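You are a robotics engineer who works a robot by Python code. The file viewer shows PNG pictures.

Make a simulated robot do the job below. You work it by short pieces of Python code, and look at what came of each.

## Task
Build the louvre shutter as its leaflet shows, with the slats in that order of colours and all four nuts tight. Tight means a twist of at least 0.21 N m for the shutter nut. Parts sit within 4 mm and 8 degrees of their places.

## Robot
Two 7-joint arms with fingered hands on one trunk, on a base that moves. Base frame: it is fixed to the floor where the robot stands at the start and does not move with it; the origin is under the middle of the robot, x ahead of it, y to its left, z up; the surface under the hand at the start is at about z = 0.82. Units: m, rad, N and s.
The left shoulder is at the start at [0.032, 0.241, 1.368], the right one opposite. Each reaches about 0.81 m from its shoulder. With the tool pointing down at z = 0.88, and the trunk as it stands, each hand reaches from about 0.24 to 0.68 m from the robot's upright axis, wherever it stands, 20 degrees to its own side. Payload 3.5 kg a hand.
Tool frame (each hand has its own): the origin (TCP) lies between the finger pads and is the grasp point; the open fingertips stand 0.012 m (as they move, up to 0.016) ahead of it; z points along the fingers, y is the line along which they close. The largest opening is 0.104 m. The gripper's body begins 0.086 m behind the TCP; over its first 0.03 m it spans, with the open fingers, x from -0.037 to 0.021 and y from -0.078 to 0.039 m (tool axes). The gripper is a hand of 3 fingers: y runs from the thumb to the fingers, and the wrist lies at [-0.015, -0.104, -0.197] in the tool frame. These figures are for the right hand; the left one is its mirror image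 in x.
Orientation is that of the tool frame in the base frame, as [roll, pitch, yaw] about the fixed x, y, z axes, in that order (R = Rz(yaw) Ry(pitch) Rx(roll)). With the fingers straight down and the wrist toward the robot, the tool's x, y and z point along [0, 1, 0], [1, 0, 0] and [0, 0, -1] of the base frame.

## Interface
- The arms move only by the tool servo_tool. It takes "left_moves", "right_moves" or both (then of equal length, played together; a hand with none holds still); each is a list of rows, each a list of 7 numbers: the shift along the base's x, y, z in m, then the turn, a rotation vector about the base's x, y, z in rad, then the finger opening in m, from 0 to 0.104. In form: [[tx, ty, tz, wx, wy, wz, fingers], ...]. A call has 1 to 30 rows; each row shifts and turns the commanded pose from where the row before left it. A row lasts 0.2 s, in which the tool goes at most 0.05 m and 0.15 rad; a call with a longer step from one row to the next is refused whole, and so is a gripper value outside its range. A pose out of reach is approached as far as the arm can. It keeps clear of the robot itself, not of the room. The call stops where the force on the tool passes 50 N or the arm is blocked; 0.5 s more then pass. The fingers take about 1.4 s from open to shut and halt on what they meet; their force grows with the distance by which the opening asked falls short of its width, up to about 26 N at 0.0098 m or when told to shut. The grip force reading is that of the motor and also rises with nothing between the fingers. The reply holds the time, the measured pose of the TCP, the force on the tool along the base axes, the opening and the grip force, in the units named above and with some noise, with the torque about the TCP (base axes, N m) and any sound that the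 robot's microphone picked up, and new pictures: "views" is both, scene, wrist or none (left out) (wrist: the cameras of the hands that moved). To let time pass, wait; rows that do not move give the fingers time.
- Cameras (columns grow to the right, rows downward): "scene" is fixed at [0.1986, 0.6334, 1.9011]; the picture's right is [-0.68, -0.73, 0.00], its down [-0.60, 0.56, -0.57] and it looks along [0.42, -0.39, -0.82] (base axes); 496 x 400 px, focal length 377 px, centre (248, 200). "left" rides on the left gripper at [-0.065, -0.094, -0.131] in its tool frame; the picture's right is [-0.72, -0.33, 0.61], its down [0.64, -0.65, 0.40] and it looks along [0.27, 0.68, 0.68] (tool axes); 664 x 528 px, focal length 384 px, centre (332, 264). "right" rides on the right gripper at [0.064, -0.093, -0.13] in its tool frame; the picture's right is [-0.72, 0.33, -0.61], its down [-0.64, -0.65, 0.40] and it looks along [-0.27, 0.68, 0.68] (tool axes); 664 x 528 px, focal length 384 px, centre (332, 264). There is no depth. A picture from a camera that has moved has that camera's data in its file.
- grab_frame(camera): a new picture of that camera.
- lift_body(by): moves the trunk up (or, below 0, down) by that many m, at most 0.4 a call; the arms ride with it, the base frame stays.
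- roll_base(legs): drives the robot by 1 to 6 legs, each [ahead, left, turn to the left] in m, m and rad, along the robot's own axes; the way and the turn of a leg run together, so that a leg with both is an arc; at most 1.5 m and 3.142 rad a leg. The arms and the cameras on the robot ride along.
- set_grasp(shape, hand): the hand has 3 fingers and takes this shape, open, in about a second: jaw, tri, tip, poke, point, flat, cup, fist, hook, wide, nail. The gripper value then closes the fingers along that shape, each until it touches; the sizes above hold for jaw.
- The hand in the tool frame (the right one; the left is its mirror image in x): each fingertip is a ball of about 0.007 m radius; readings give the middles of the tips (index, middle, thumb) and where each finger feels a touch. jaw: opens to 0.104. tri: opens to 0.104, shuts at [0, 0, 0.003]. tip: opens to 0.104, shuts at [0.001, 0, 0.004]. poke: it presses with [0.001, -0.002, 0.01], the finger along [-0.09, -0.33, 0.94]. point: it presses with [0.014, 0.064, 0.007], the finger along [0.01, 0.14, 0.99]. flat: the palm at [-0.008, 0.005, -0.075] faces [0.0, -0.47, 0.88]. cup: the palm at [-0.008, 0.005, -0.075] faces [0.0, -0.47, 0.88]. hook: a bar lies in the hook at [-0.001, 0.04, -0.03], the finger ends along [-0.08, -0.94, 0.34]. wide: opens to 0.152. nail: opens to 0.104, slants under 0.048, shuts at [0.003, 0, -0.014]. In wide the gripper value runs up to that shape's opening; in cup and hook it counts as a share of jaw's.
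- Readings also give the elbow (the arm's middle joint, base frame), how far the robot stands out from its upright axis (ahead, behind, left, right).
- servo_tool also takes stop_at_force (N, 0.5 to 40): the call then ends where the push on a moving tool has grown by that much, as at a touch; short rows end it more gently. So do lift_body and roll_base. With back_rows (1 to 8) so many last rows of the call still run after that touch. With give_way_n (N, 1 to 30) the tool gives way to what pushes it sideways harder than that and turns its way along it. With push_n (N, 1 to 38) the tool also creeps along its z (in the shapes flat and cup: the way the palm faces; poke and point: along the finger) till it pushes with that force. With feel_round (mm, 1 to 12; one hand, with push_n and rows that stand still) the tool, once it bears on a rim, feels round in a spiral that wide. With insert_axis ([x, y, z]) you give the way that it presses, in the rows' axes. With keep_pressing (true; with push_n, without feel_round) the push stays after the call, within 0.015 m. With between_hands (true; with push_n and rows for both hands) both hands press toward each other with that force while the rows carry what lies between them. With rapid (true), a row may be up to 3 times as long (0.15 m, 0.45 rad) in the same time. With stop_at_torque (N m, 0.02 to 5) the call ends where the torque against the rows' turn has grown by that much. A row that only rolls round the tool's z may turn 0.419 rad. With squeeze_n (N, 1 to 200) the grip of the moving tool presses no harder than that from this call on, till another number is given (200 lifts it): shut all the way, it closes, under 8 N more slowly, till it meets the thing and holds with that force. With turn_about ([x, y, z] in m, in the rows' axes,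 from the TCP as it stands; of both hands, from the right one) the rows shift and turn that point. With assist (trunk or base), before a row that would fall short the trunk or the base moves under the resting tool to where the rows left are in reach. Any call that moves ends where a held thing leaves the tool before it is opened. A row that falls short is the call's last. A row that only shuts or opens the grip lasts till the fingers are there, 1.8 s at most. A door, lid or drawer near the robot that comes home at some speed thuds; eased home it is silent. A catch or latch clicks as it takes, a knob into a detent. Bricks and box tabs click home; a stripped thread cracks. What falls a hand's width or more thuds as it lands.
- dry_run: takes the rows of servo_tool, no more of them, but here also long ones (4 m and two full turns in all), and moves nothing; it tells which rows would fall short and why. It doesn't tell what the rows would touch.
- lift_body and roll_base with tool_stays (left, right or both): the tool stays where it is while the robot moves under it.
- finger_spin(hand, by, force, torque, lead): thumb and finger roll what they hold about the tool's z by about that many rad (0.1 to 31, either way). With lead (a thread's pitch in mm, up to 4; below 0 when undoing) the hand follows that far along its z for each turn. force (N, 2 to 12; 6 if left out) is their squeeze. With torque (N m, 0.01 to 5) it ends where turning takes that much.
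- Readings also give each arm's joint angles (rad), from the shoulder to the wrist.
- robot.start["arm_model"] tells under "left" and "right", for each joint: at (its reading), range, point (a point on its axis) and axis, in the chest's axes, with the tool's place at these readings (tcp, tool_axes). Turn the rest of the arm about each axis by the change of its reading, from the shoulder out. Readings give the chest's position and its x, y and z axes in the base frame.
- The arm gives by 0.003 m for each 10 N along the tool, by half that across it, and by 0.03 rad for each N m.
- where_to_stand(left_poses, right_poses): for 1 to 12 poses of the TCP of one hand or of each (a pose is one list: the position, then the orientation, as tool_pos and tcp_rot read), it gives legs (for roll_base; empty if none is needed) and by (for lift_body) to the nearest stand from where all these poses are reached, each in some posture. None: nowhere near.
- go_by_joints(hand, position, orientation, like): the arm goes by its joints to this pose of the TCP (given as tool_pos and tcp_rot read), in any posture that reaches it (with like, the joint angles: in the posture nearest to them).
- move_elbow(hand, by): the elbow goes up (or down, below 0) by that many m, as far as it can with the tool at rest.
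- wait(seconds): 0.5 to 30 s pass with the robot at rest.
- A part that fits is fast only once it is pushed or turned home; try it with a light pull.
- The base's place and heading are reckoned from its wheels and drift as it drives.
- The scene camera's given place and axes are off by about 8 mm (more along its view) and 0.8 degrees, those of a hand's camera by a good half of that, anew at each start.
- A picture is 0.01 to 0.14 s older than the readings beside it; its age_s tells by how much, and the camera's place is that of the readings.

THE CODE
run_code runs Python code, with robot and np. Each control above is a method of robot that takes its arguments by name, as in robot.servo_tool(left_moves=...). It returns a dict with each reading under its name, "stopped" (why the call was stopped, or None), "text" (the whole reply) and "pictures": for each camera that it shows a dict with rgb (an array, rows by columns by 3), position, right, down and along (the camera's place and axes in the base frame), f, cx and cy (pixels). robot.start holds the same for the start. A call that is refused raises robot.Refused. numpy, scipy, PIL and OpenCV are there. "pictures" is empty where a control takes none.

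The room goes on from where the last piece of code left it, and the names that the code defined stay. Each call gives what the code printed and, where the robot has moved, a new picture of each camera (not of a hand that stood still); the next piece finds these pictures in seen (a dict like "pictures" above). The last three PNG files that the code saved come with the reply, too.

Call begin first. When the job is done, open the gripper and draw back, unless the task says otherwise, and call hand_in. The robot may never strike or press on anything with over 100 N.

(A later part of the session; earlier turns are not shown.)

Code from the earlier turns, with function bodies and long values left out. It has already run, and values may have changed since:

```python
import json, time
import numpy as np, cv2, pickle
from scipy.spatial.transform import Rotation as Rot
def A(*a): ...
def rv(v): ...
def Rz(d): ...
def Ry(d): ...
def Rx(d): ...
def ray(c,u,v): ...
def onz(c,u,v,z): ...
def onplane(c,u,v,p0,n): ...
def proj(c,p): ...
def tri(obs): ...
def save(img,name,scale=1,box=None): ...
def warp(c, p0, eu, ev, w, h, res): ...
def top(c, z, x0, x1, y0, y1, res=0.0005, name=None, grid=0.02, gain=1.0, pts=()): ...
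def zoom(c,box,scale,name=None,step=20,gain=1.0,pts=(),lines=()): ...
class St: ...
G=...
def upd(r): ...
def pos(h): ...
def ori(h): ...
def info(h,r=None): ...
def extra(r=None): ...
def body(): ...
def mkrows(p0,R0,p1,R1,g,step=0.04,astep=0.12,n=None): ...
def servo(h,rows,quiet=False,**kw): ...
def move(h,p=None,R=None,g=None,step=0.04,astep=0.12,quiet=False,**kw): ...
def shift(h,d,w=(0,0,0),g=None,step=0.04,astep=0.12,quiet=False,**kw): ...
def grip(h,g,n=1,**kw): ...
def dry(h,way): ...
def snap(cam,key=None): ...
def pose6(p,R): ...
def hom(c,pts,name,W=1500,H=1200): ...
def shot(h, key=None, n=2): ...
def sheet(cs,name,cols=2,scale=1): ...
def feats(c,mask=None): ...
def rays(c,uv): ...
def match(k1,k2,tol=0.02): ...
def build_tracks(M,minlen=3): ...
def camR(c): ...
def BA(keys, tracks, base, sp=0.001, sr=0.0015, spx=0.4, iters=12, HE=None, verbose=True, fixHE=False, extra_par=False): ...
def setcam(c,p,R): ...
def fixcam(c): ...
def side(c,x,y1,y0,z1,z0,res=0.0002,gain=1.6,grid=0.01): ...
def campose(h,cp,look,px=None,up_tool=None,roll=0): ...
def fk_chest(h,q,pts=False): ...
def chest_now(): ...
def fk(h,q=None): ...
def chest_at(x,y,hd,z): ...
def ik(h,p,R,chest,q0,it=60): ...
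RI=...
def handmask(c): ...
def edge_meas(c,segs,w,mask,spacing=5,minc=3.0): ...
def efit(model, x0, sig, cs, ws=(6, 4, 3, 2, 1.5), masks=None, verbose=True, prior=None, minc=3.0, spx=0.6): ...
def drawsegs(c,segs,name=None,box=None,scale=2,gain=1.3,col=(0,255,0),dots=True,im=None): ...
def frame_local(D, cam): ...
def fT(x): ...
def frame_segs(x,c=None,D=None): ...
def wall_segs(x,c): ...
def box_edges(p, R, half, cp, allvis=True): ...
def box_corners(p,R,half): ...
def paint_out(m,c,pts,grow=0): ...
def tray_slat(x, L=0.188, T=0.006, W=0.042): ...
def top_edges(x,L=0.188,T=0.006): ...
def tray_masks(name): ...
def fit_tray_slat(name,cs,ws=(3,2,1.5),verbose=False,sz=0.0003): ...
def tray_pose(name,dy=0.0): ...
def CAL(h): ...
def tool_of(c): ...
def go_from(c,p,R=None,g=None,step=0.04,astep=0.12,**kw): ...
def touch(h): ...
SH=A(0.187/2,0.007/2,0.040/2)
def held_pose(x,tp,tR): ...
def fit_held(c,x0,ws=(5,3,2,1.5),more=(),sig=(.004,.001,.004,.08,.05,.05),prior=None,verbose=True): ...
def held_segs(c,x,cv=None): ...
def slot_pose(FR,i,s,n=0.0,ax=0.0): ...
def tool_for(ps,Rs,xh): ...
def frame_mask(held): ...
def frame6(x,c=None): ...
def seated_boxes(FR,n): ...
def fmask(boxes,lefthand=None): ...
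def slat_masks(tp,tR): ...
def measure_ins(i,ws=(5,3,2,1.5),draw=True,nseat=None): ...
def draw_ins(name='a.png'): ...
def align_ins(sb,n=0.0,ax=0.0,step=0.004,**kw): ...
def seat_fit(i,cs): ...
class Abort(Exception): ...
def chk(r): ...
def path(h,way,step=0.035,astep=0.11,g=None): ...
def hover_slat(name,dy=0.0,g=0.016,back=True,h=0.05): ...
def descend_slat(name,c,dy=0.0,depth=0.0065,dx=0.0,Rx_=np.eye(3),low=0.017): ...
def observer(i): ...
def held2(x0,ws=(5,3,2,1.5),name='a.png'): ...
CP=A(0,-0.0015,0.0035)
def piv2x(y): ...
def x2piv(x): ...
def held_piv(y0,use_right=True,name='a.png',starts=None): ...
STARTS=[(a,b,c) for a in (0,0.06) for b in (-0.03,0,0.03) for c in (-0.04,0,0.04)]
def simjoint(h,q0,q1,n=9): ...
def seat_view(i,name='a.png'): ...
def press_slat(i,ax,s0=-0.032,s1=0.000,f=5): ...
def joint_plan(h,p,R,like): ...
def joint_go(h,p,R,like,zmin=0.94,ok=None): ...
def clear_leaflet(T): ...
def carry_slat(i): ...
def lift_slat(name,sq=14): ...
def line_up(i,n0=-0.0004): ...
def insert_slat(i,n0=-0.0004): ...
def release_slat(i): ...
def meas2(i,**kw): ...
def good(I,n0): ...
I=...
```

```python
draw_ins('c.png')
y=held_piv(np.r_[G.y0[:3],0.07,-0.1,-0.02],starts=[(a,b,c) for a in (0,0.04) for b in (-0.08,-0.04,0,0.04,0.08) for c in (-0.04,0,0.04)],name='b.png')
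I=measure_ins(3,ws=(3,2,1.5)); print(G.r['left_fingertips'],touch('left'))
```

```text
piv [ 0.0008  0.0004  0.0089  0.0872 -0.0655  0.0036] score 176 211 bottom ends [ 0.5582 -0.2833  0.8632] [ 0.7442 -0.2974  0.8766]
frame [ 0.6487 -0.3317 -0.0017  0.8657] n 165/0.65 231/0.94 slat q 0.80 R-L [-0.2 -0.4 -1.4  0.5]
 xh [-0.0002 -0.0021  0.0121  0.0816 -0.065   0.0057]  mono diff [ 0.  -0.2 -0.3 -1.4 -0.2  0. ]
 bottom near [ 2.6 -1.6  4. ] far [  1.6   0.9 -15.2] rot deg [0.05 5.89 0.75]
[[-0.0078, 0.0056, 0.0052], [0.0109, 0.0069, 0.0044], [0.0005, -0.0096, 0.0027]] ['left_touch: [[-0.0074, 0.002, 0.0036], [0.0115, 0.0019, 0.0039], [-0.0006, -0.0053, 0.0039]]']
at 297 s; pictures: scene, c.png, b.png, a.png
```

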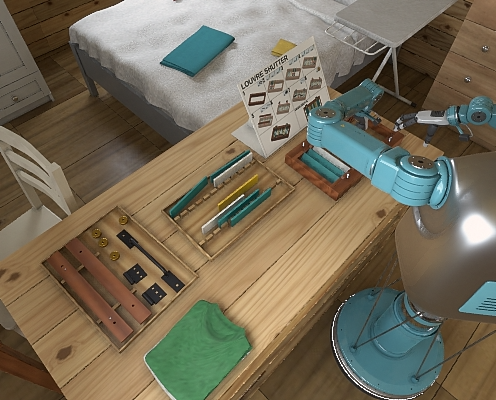

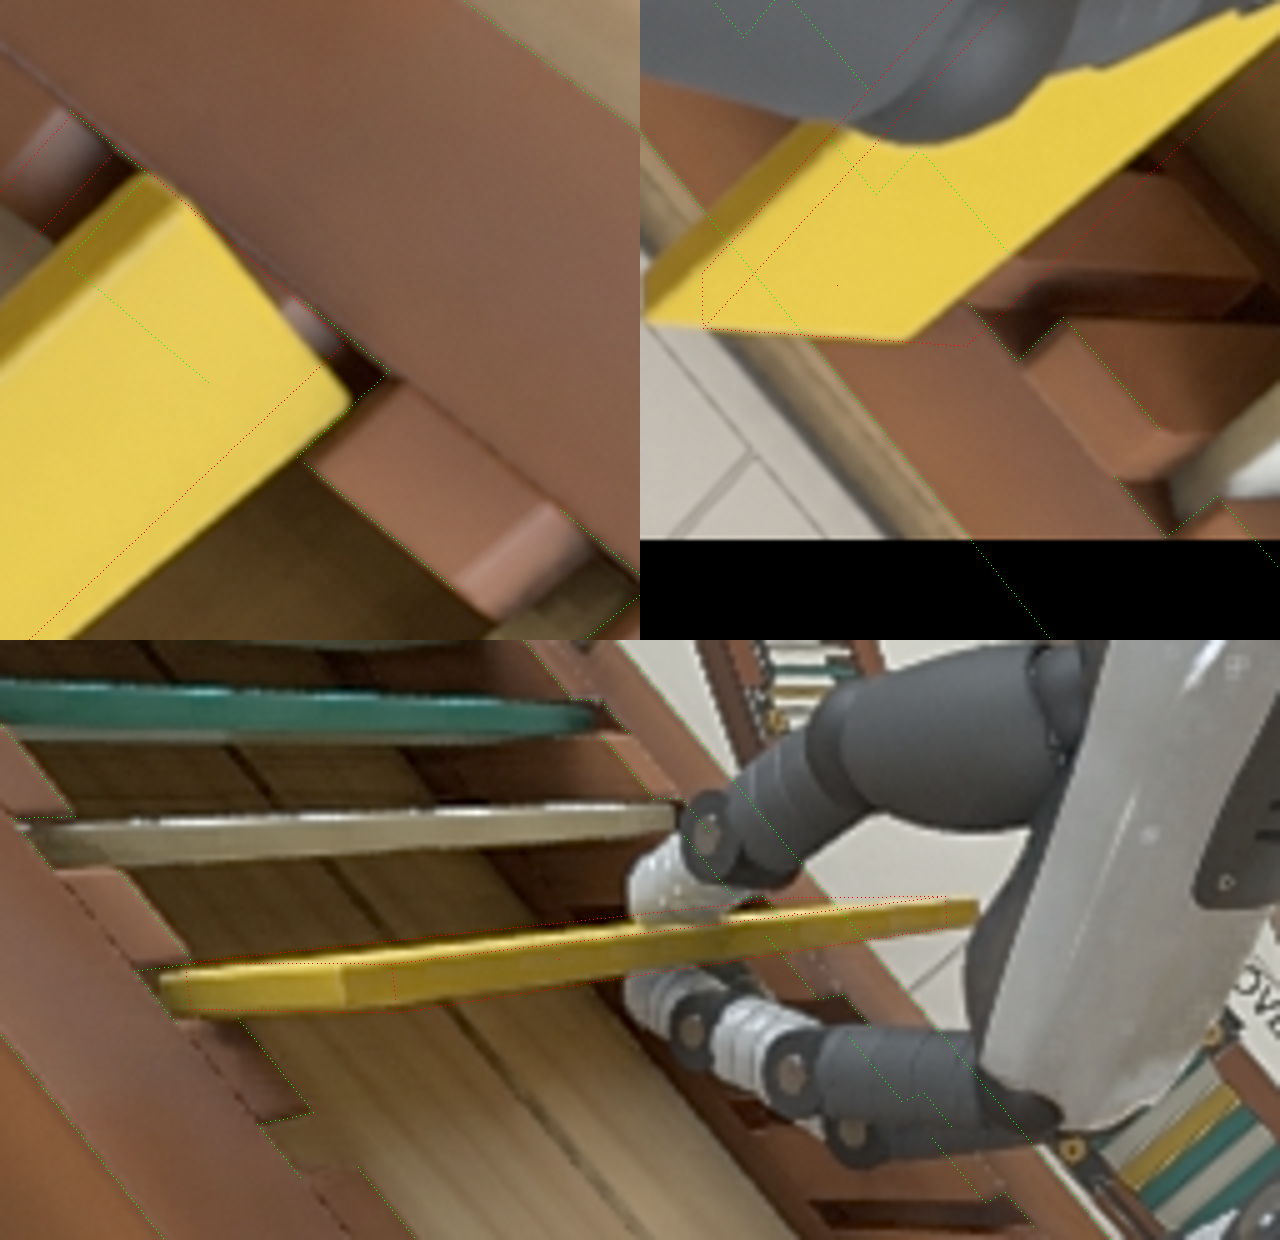

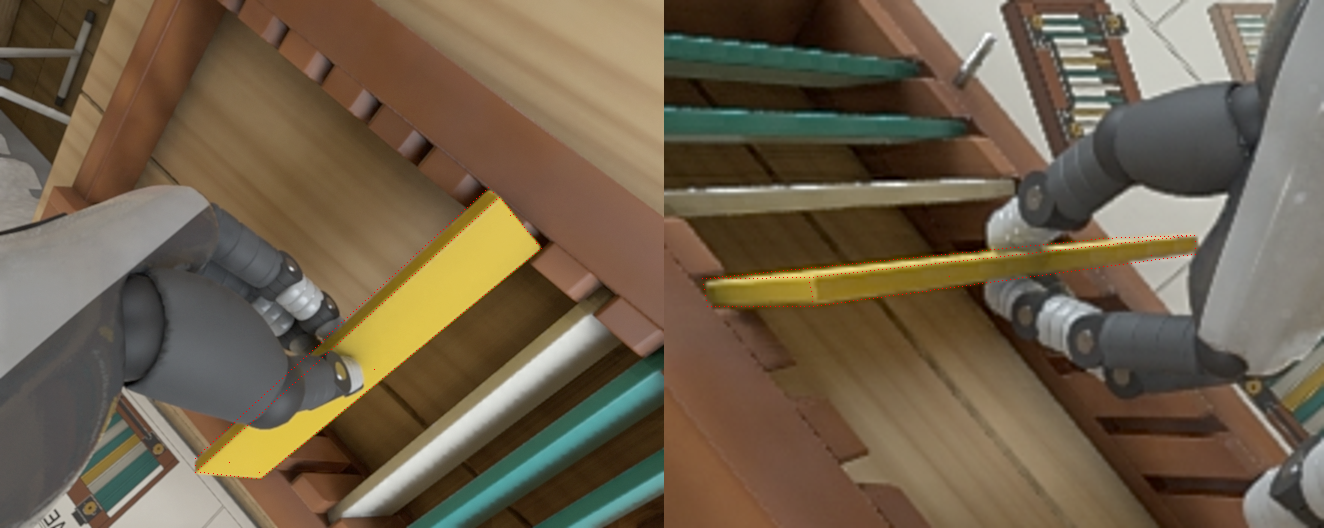

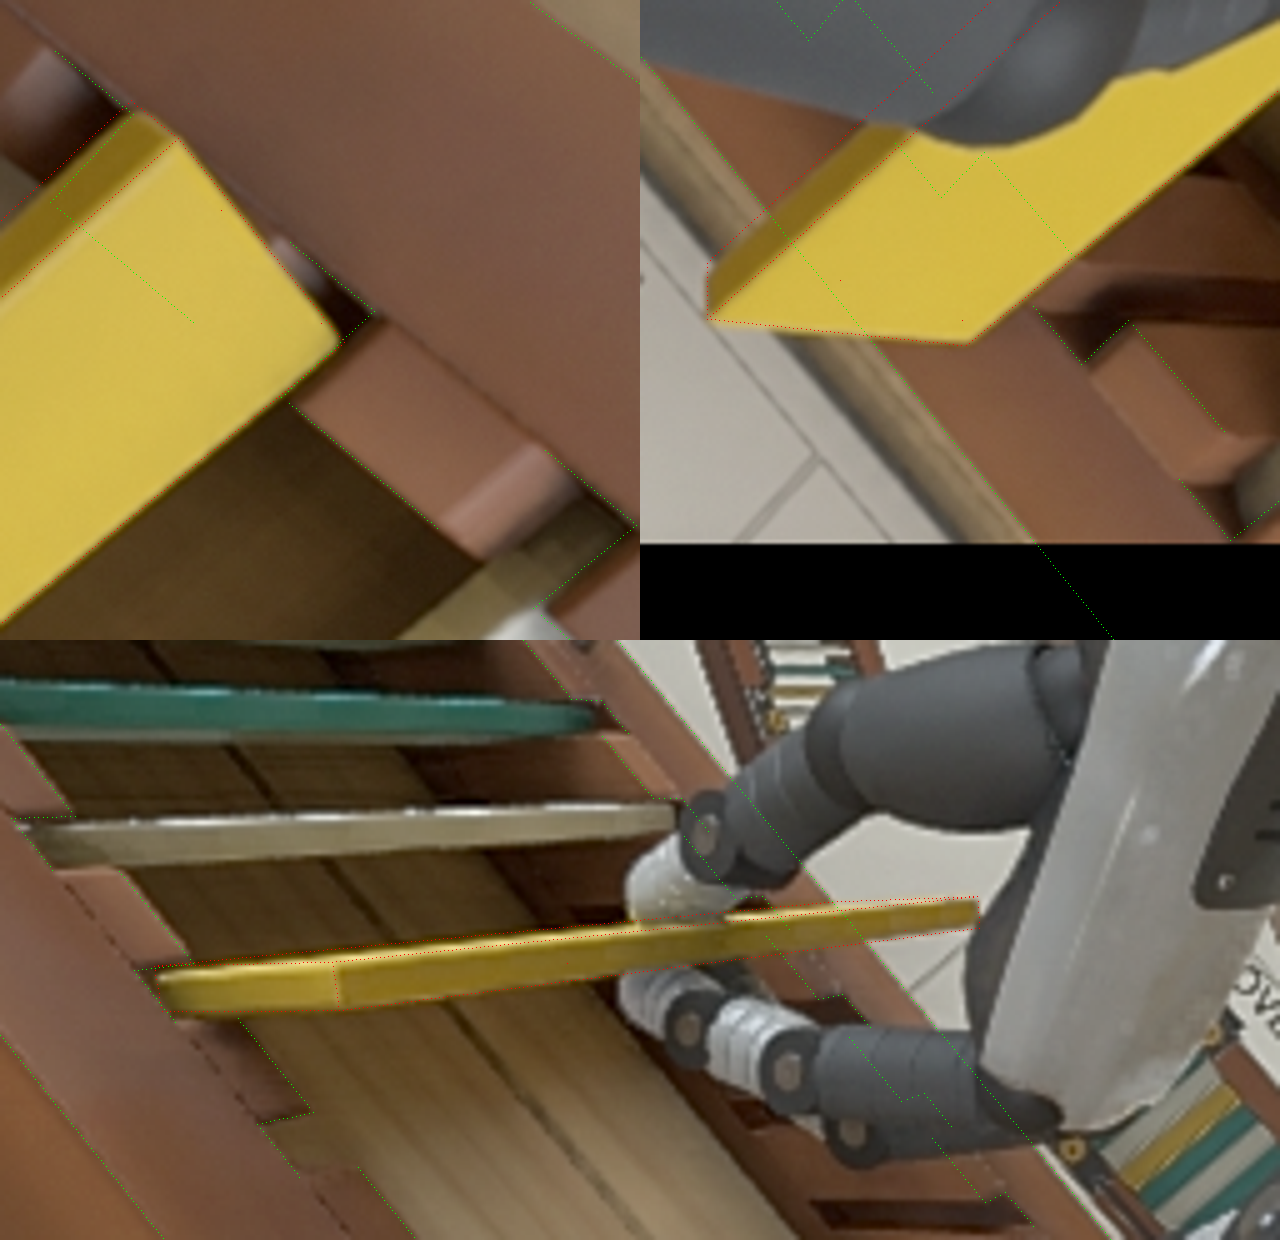

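```python
lib14=r'''
def gradimg(c):
    if 'gx' not in c:
        f=cv2.GaussianBlur((255*(c['rgb']/255.)**0.8).astype(np.float32),(0,0),1.3)
        c['gx']=cv2.Sobel(f,cv2.CV_32F,1,0,ksize=3)/8; c['gy']=cv2.Sobel(f,cv2.CV_32F,0,1,ksize=3)/8
    return c['gx'],c['gy']
def edge_score(c,mask,A0,A1,wts,cap=8.0,n=8):
    # A0,A1: (P,E,3) ends of edges for P poses
    gx,gy=gradimg(c); t=(np.arange(n)+1)/(n+1)
    a=proj(c,A0);b=proj(c,A1); T=b-a; T/=np.linalg.norm(T,axis=-1,keepdims=True)+1e-9
    uv=a[:,:,None]+(b-a)[:,:,None]*t[:,None]; u=np.floor(uv[...,0]).astype(int); v=np.floor(uv[...,1]).astype(int)
    H,W=mask.shape; ok=(u>=0)&(u<W)&(v>=0)&(v<H); u=np.clip(u,0,W-1); v=np.clip(v,0,H-1); ok&=mask[v,u]>0
    gn=np.linalg.norm(gx[v,u]*-T[:,:,None,1,None]+gy[v,u]*T[:,:,None,0,None],axis=-1); gt=np.linalg.norm(gx[v,u]*T[:,:,None,0,None]+gy[v,u]*T[:,:,None,1,None],axis=-1)
    s=np.tanh(np.maximum(gn-1.5*gt,0)/cap); s=np.where(ok,s,0.3)
    return (s.mean(2)*wts).sum(1)
def global_held(cs,tp,tR,y0,pit=0.16,yaw=0.12,ntop=5,extra_starts=()):
    g=np.array([(a,b,c) for a in (0.02,0.06,0.1) for b in np.arange(-pit,pit+1e-6,0.01) for c in np.arange(-yaw,yaw+1e-6,0.008)])
    Rr=Rot.from_rotvec(g).as_matrix(); Pc=CP+A(0,y0[1],0)+Rr@A(y0[0],0,y0[2]); Rw=tR@Rr; Pw=tp+Pc@tR.T
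    sc=0; mk=slat_masks(tp,tR)
    for c in cs:
        x0=piv2x(np.r_[y0[:3],0.06,0,0]); p,R=held_pose(x0,tp,tR)
        E=np.array([e for e in box_edges(np.zeros(3),np.eye(3),SH,R.T@(c['position']-p)) if np.linalg.norm(e[0]-e[1])>0.005])
        L=np.linalg.norm(E[:,0]-E[:,1],axis=1); w=np.where(L>0.1,2,np.where(L>0.02,1.2,0.5))
        sc=sc+edge_score(c,mk(None,c),Pw[:,None]+np.einsum('pij,ej->pei',Rw,E[:,0]),Pw[:,None]+np.einsum('pij,ej->pei',Rw,E[:,1]),w)
    cand=[]
    for j in np.argsort(-sc):
        if all(np.abs((g[j]-q)*A(0.3,1,1)).max()>0.021 for q in cand): cand.append(g[j])
        if len(cand)>=ntop: break
    best=None
    for q in cand+list(extra_starts):
        y=efit(lambda y,cc:box_edges(*held_pose(piv2x(y),tp,tR),SH,cc['position']),np.r_[y0[:3],q],(.001,.0005,.001,.1,.2,.2),cs,ws=(4,3,2,1.5),masks=mk,prior=np.r_[y0[:3],0.06,0,0],verbose=False)
        ms,rr,sd=G.lastfit; k=0; s=0
        for c,m in zip(cs,ms):
            if m is None: continue
            S=np.array(box_edges(*held_pose(piv2x(y),tp,tR),SH,c['position'])); L=np.linalg.norm(S[:,0]-S[:,1],axis=1)[m[0]]
            r=rr[k:k+len(L)]; k+=len(L); s+=np.sum(np.exp(-0.5*(r/0.6)**2)*m[4]*np.where(L>0.1,1,3))
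        s-=np.sum(((y-y0)[:3]/A(.001,.0005,.001))**2)
        if best is None or s>best[0]: best=(s,y,np.mean(np.abs(rr)<0.7))
    return best[1],best[2],best[0]
def held_piv(y0,use_right=True,name='a.png',starts=None):
    cl=shot('left'); cs=[cl]; tp,tR=tool_of(cl)
    if use_right: cs.append(shot('right'))
    y,q,s=global_held(cs,tp,tR,A(y0)); x=piv2x(y); ps,Rs=held_pose(x,tp,tR); print(' piv',y,'q %.2f score %d'%(q,s),'bottom ends',ps+Rs@A(-SH[0],0,SH[2]),ps+Rs@A(SH[0],0,SH[2]))
    ims=[np.array(drawsegs(cl,held_segs(cl,x),scale=1,col=(255,0,0)))]
    if use_right:
        cr=cs[1]; u,v=proj(cr,ps); box=(int(u)-110,int(v)-88,int(u)+110,int(v)+88); ims.append(np.array(drawsegs(cr,held_segs(cl,x,cr),box=box,scale=3,col=(255,0,0))))
    if name: save(np.hstack(ims),name)
    G.cl=cl; G.xh=x; return y
def measure_ins(i,ws=(4,3,2,1.5),draw=True,nseat=None):
    cl=shot('left'); cr=dict(shot('right')); tp,tR=tool_of(cl)
    y,q,s=global_held([cl,cr],tp,tR,x2piv(G.xh),ntop=3,extra_starts=[G.xh[3:]]); xh=piv2x(y)
    boxes=[box_corners(*held_pose(xh,tp,tR),SH)]+seated_boxes(G.FR,i if nseat is None else nseat)
    fl=efit(frame6,np.r_[G.FR,0,0],[.002,.002,.002,.0007,.001,.001],[cl],ws=ws,masks=fmask(boxes),verbose=False); ql=np.mean(np.abs(G.lastfit[1])<0.7)
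    fr=efit(frame6,np.r_[G.FR,0,0],[.002,.002,.003,.001,.001,.001],[cr],ws=ws,masks=fmask(boxes,(tp,tR)),verbose=False,prior=np.r_[fl[:4],0,0]); qr=np.mean(np.abs(G.lastfit[1])<0.7)
    Rl=rv([fl[4],fl[5],0])@rv([0,0,fl[2]]); pl=fl[[0,1,3]]; Rr=rv([fr[4],fr[5],0])@rv([0,0,fr[2]]); pr=fr[[0,1,3]]
    Q=Rl@Rr.T; setcam(cr,Q@(cr['position']-pr)+pl,Q@camR(cr))
    x2=efit(lambda x,cc:box_edges(*held_pose(x,tp,tR),SH,cc['position']),xh,(.004,.002,.004,.08,.05,.05),[cl,cr],ws=(3,2,1.5),masks=slat_masks(tp,tR),verbose=False); qs=np.mean(np.abs(G.lastfit[1])<0.7)
    G.xh=x2; G.FRl=fl; G.cl,G.cr=cl,cr
    ps,Rs=held_pose(x2,tp,tR); p0=pl+Rl@A(0,0.1377-0.031*i,0); Rsl=Rl@RI
    loc=lambda v: Rsl.T@(ps+Rs@A(v)-p0)
    e=Rot.from_matrix(Rsl.T@Rs).as_rotvec()
    G.ins=I=dict(tp=tp,tR=tR,p0=p0,Rsl=Rsl,ps=ps,Rs=Rs,bot=loc([0,0,SH[2]]),e=e,near=loc([-SH[0],0,SH[2]])+[SH[0],0,0],far=loc([SH[0],0,SH[2]])-[SH[0],0,0],q=(ql,qr,qs))
    print(' near',np.round(I['near']*1000,1),'far',np.round(I['far']*1000,1),'tilt %.1f'%np.degrees(e[0]),'| hand',np.round(x2[3:],3),'q',np.round(I['q'],2),int(s),'fr',fl[:4])
    if draw: draw_ins()
    return I
N0=0.0005
def good(I,n0=N0): return min(I['near'][1],I['far'][1])>n0-0.0009 and max(I['near'][1],I['far'][1])<n0+0.0013 and abs(I['bot'][0])<0.001 and abs(I['near'][2]-I['far'][2])<0.003 and abs(I['e'][0])<0.035 and I['q'][2]>0.72 and min(I['q'])>0.6
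def line_up(i):
    measure_ins(i,draw=False)
    for k in range(7):
        chk(align_ins(-0.011 if k==0 else -0.007,n=N0,quiet=True)); I=measure_ins(i,draw=False)
        if I['q'][2]<0.68: draw_ins(); raise Abort('poor fit')
        if k>0 and good(I): draw_ins(); return True
    draw_ins(); raise Abort('not lined up')
def insert_slat(i):
    chk(align_ins(0.011,n=N0,step=0.002,stop_at_force=3,quiet=True)); I=measure_ins(i)
    if min(I['near'][2],I['far'][2])<0.0075: raise Abort('an end is not in')
    Rs=I['Rsl']; chk(shift('left',Rs@A(-0.5*I['bot'][0],-0.0006,0.027-I['bot'][2]),step=0.003,stop_at_force=4,quiet=True))
    r=upd(robot.wait(seconds=0.5)); Fx=r['left_mean force'][0]; print(' F',r['left_mean force'])
    chk(shift('left',Rs@A(np.clip(Fx*0.0007,-0.001,0.001) if abs(Fx)>0.6 else 0,0,0.0145),step=0.003,stop_at_force=4))
'''
open('lib14.py','w').write(lib14); exec(lib14)
t0=time.time(); line_up(3); print(time.time()-t0)
```

```text
near [ 2.8 -0.7  5. ] far [  1.7   1.7 -14.5] tilt -2.0 | hand [ 0.046 -0.064  0.004] q [0.7  0.94 0.85] 241 fr [ 0.6486 -0.3316 -0.001   0.8659]
 near [ 1.2  6.2 -9.1] far [  0.9  -2.6 -12.4] tilt -0.3 | hand [ 0.036 -0.053 -0.04 ] q [0.71 0.94 0.86] 245 fr [ 0.6489 -0.3321  0.0001  0.8665]
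 near [-0.  -0.9 -8.2] far [-0.  -0.8 -8.1] tilt 1.7 | hand [ 0.068 -0.054 -0.04 ] q [0.73 0.93 0.86] 237 fr [ 0.6486 -0.3317 -0.0008  0.8665]
 near [ 0.   1.2 -7.3] far [ 0.   1.3 -6.9] tilt 0.2 | hand [ 0.07  -0.051 -0.042] q [0.77 0.93 0.84] 245 fr [ 0.6479 -0.3327  0.0001  0.8663]
19.598087310791016
at 304 s; pictures: scene, left, a.png
```

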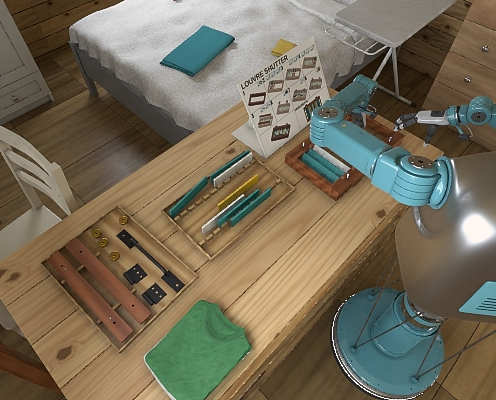

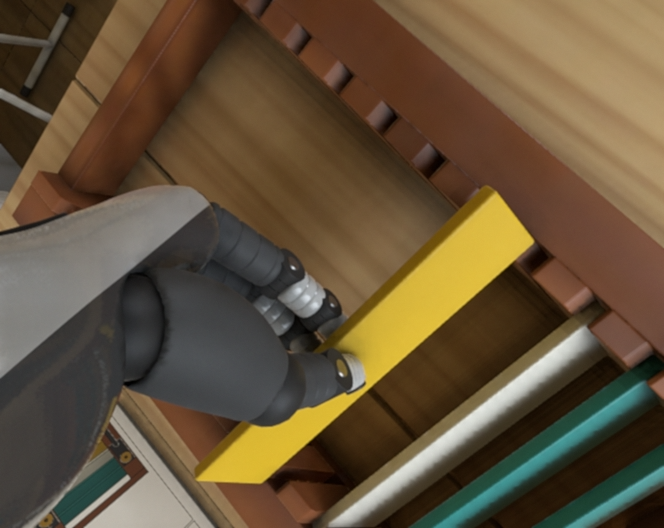

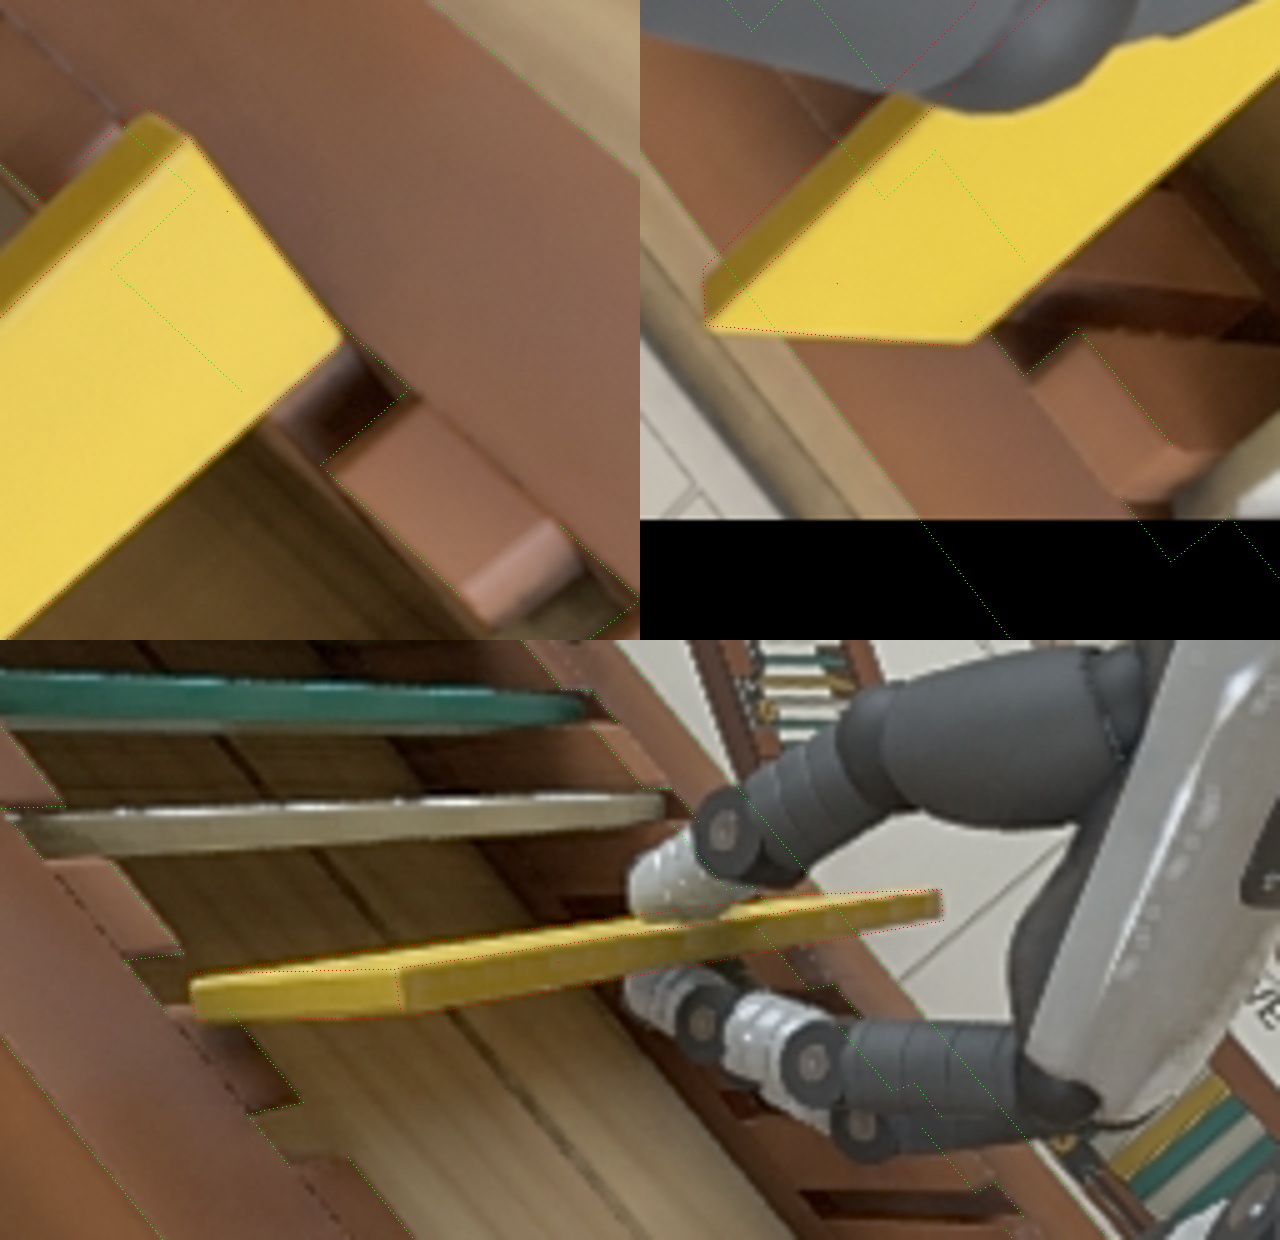

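```python
insert_slat(3); release_slat(3)
```

```text
L t 305.5 p [0.6494, -0.3109, 0.8936] rpy [-143.8   -0.8   -3.7] F [-0.6, 0.2, 0.9] M [0.0, 0.0, 0.0] w 0.0001 gf 13.9 STOP:stopped in row 4 (left hand): the force on the tool changed by as much as was asked; the commanded pose now lies on the row's line, as far along as the tool got
   | left_touch: [[-0.0075, 0.0031, 0.0037], [0.011, 0.0016, 0.0034], [-0.0013, -0.0039, 0.0035]]
   | left joints allow a turn about the tool's z of: [0.873, -1.571]
   | stopped in row 4 (left hand): the force on the tool changed by as much as was asked; the commanded pose now lies on the row's line, as far along as the tool got
Traceback (most recent call last):
  File "code64", line 2, in <module>
    insert_slat(3); release_slat(3)
    ~~~~~~~~~~~^^^
Abort: stopped in row 4 (left hand): the force on the tool changed by as much as was asked; the commanded pose now lies on the row's line, as far along as the tool got
at 306 s; pictures: scene
```

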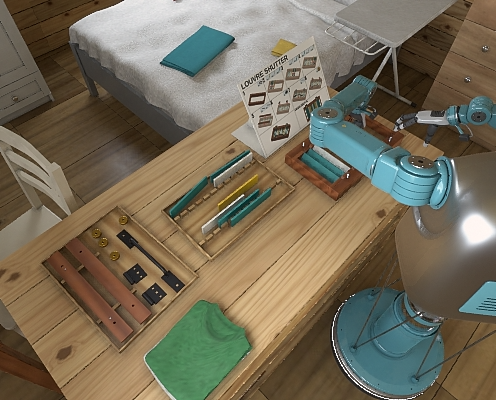

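```python
I=measure_ins(3); print(G.r['left_force'])
```

```text
near [ 0.   1.8 -6.1] far [-0.  -0.9 -3.8] tilt 2.0 | hand [ 0.102 -0.063 -0.057] q [0.76 0.94 0.79] 225 fr [ 0.649  -0.3313  0.0002  0.8661]
[-0.2, 0.6, 0.1]
at 307 s; pictures: scene, a.png
```

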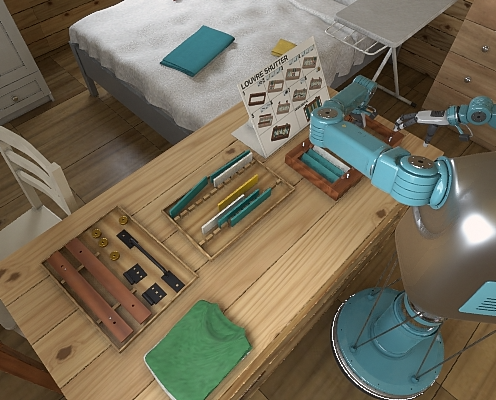

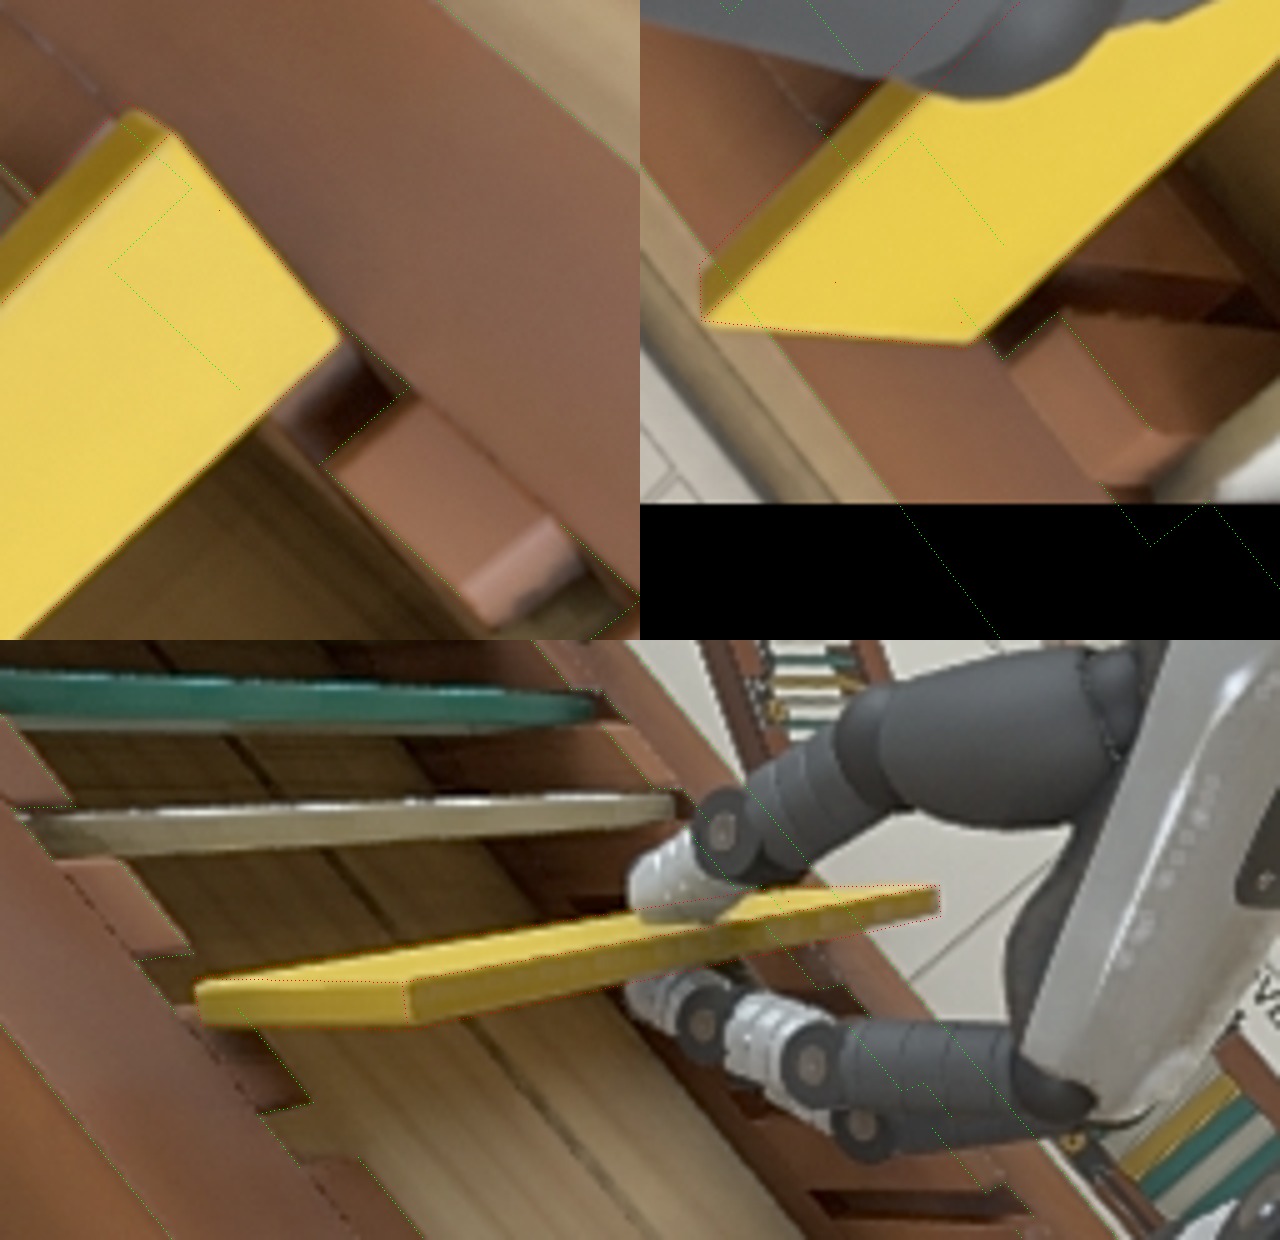

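```python
shift('left',G.ins['Rsl']@A(0,0,-0.006),quiet=True)
grip('left',0.0,2,squeeze_n=200); print(G.r['left_fingertips'])
exec(lib14.replace('N0=0.0005','N0=0.0002')); line_up(3)
```

```text
L t 307.6 p [0.6469, -0.3167, 0.8967] rpy [-143.8   -0.8   -3.7] F [-0.4, -1.2, -0.6] M [-0.01, -0.02, 0.02] w 0.0001 gf 25.4 
   | left_mean force: [-0.34, 0.13, -0.31]
   | left_touch: [[-0.0082, 0.0025, 0.0037], [0.0107, 0.002, 0.0045], [-0.0008, -0.0046, 0.0035]]
   | right_mean force: [-0.03, 0.42, -0.19]
   | left joints allow a turn about the tool's z of: [0.873, -1.571]
[[-0.0086, 0.0076, 0.0042], [0.0103, 0.0069, 0.0048], [-0.0011, -0.0092, 0.0029]]
 near [ -0.7   3.  -11.2] far [ -0.7   0.3 -10.3] tilt 2.0 | hand [ 0.103 -0.055 -0.056] q [0.73 0.92 0.84] 228 fr [ 0.6484 -0.332   0.      0.8659]
 near [  0.9  -1.  -10.6] far [  0.9  -1.2 -10.4] tilt 0.2 | hand [ 0.106 -0.053 -0.058] q [0.78 0.92 0.81] 235 fr [ 0.6483 -0.3317  0.0006  0.8662]
 near [ 1.1  1.6 -5.8] far [ 1.   0.2 -7.1] tilt -2.2 | hand [ 0.071 -0.05  -0.06 ] q [0.72 0.93 0.85] 250 fr [ 0.6491 -0.3324 -0.0021  0.866 ]
 near [-0.6 -0.2 -8.8] far [-0.6 -1.2 -8.6] tilt 2.1 | hand [ 0.109 -0.053 -0.063] q [0.77 0.94 0.83] 225 fr [ 0.6486 -0.3317  0.0003  0.8662]
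 near [-0.4 -0.8 -7.8] far [-0.4  0.6 -6.4] tilt 0.2 | hand [ 0.108 -0.054 -0.062] q [0.79 0.93 0.79] 221 fr [ 0.6485 -0.3322  0.0003  0.8658]
 near [ 0.   0.6 -6.2] far [ 0.   1.1 -7.9] tilt 0.0 | hand [ 0.11  -0.052 -0.056] q [0.77 0.93 0.83] 221 fr [ 0.6486 -0.3314 -0.0009  0.8661]
at 317 s; pictures: scene, a.png
```

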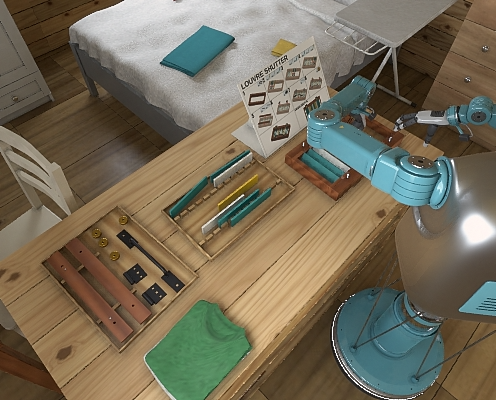

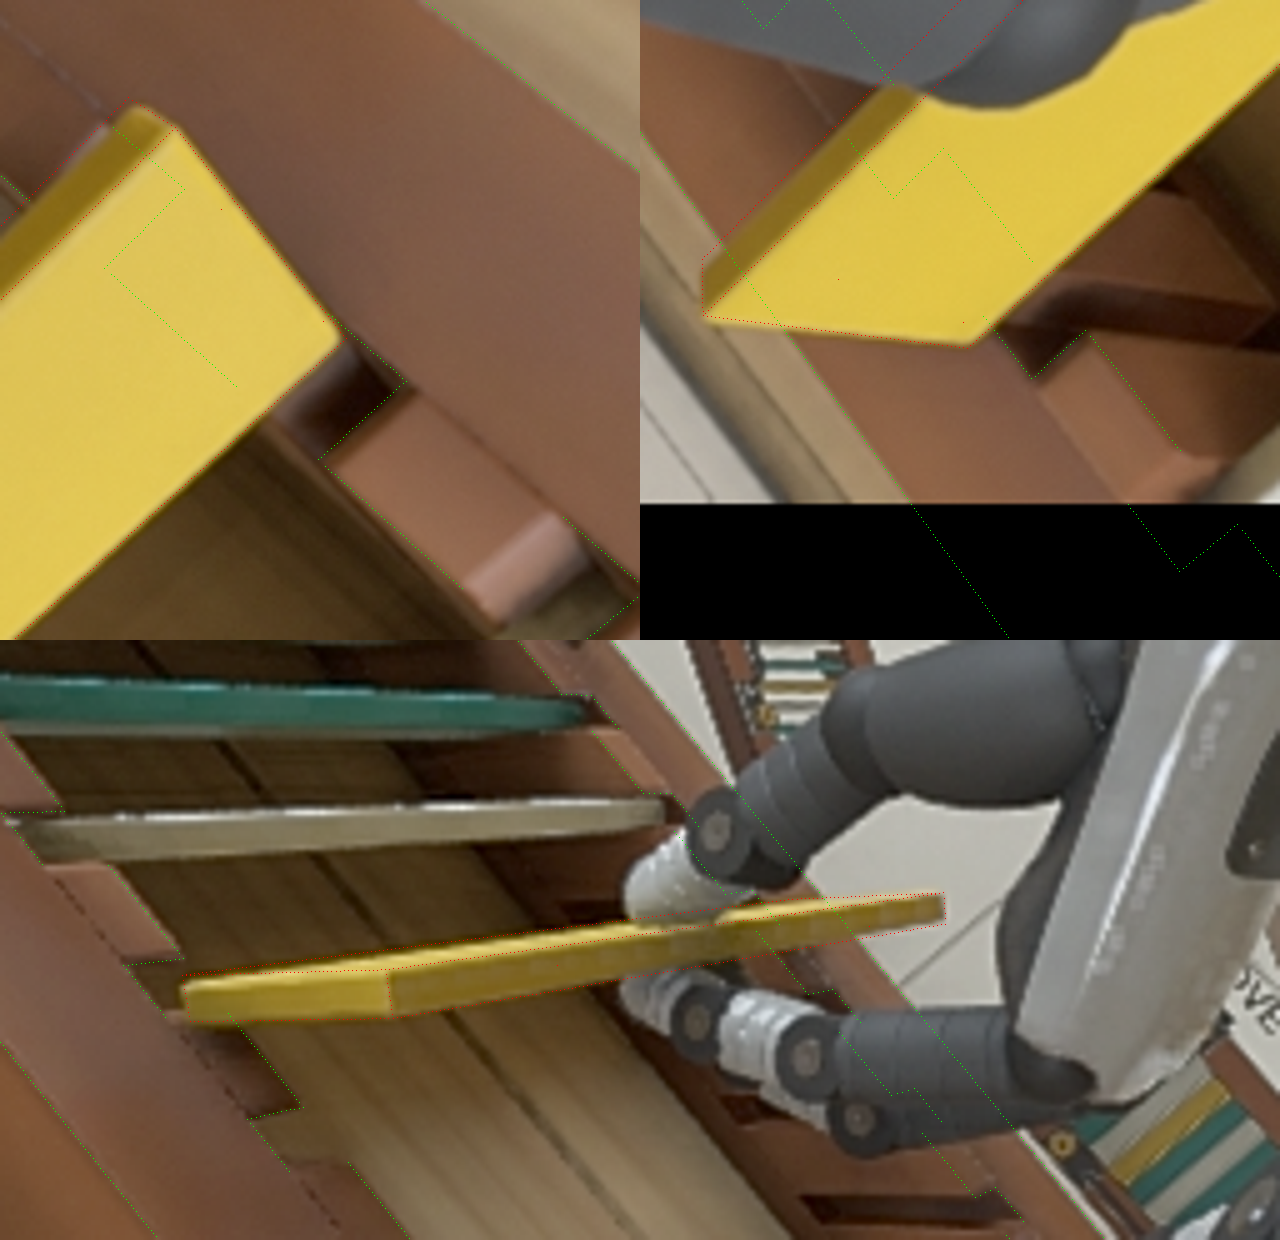

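```python
insert_slat(3); release_slat(3)
```

```text
L t 318.9 p [0.6481, -0.305, 0.8889] rpy [-146.    -0.8   -4.9] F [-0.4, 0.7, 0.4] M [0.01, -0.06, -0.08] w 0.0001 gf 26.4 STOP:stopped in row 8 (left hand): the force on the tool changed by as much as was asked; the commanded pose now lies on the row's line, as far along as the tool got
   | left_touch: [[-0.0069, 0.0032, 0.0029], [0.0112, 0.0018, 0.0043], [0.0001, -0.0042, 0.0033]]
   | left joints allow a turn about the tool's z of: [0.873, -1.745]
   | stopped in row 8 (left hand): the force on the tool changed by as much as was asked; the commanded pose now lies on the row's line, as far along as the tool got
Traceback (most recent call last):
  File "code67", line 2, in <module>
    insert_slat(3); release_slat(3)
    ~~~~~~~~~~~^^^
Abort: stopped in row 8 (left hand): the force on the tool changed by as much as was asked; the commanded pose now lies on the row's line, as far along as the tool got
at 319 s; pictures: scene, left
```

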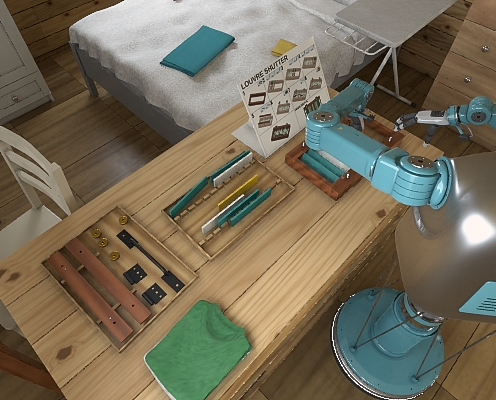

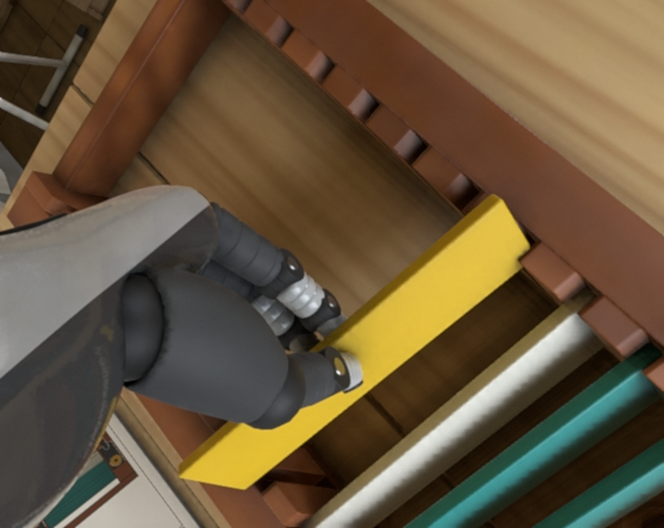

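```python
I=measure_ins(3); print(G.r['left_force'])
```

```text
near [ 3.5 -0.9 11.7] far [ 2.6 -0.1 -6.6] tilt 2.0 | hand [ 0.145  0.036 -0.05 ] q [0.72 0.93 0.77] 217 fr [ 0.649  -0.332  -0.0008  0.8674]
[-0.6, 0.4, 1.5]
at 320 s; pictures: scene, a.png
```

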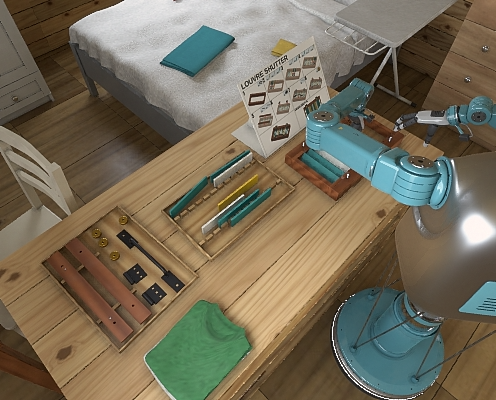

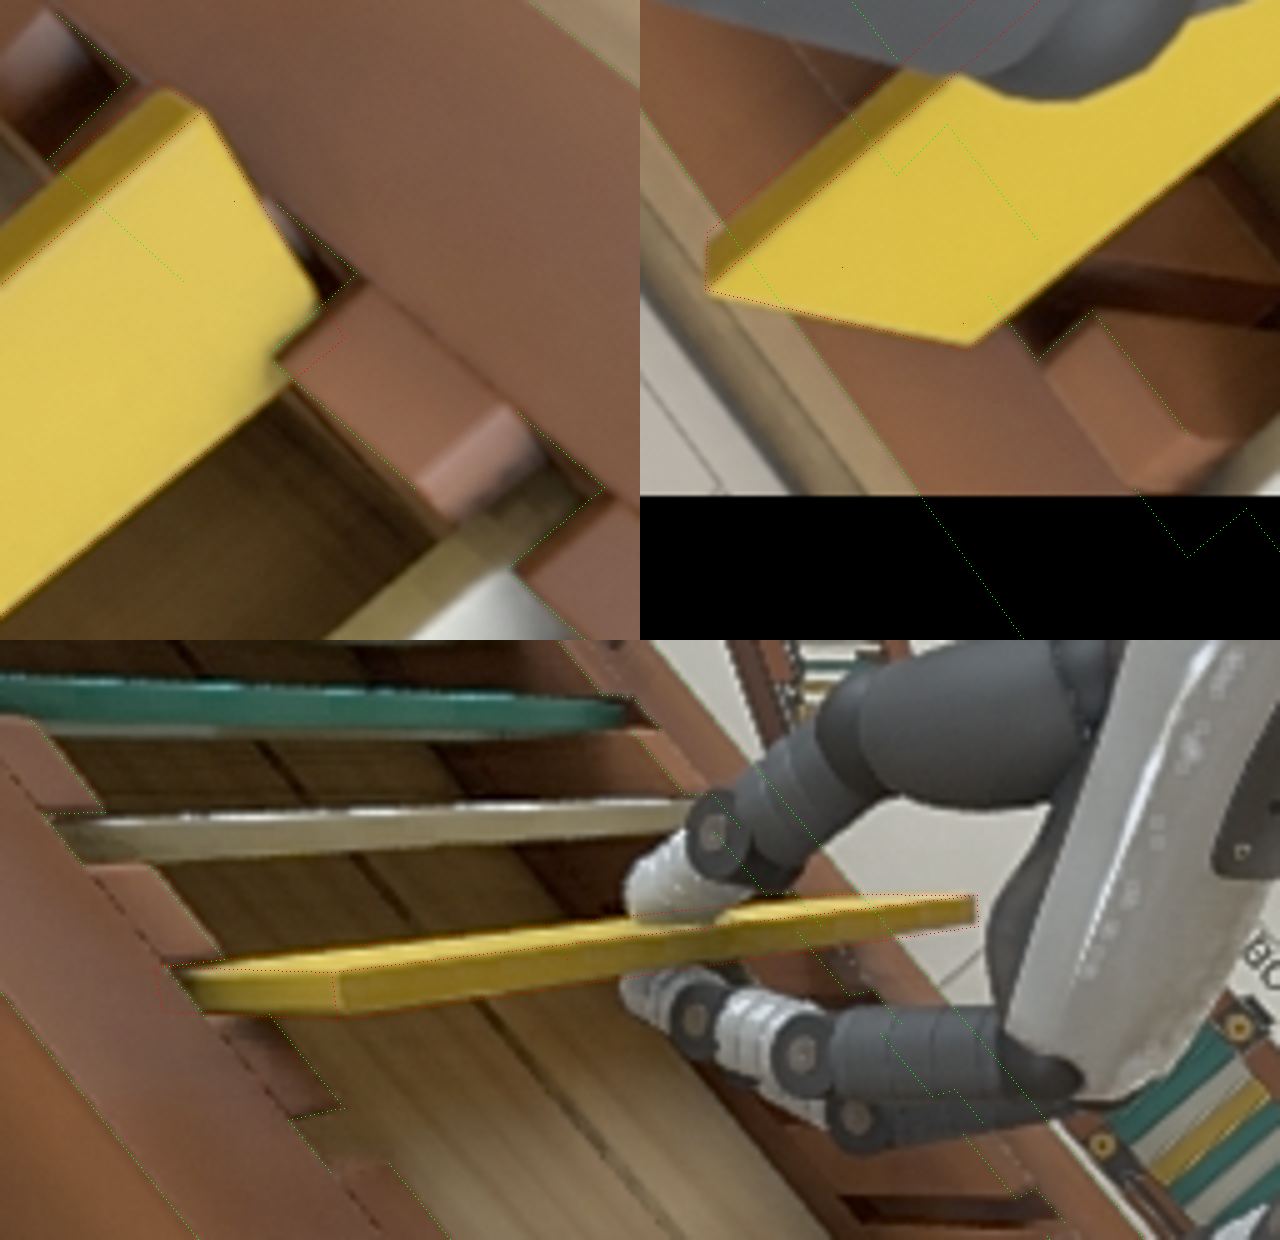

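```python
Rs=G.ins['Rsl']
shift('left',Rs@A(-0.003,0,-0.001),step=0.001,stop_at_force=3); I=measure_ins(3); print(G.r['left_force'])
```

```text
L t 321.2 p [0.6454, -0.3058, 0.8875] rpy [-146.    -0.8   -4.9] F [0.9, 1.2, 1.9] M [0.02, -0.06, -0.02] w 0.0001 gf 25.8 
   | left_touch: [[-0.0054, 0.003, 0.0027], [0.0106, 0.0014, 0.005], [0.0, -0.0041, 0.0025]]
   | left joints allow a turn about the tool's z of: [0.873, -1.745]
 near [ 0.4 -0.2 11.8] far [-0.4  0.5 -5.7] tilt 0.8 | hand [ 0.124  0.034 -0.05 ] q [0.77 0.93 0.75] 222 fr [ 0.649  -0.3318 -0.0006  0.8661]
[0.5, 1.4, 1.4]
at 322 s; pictures: scene, left, a.png
```

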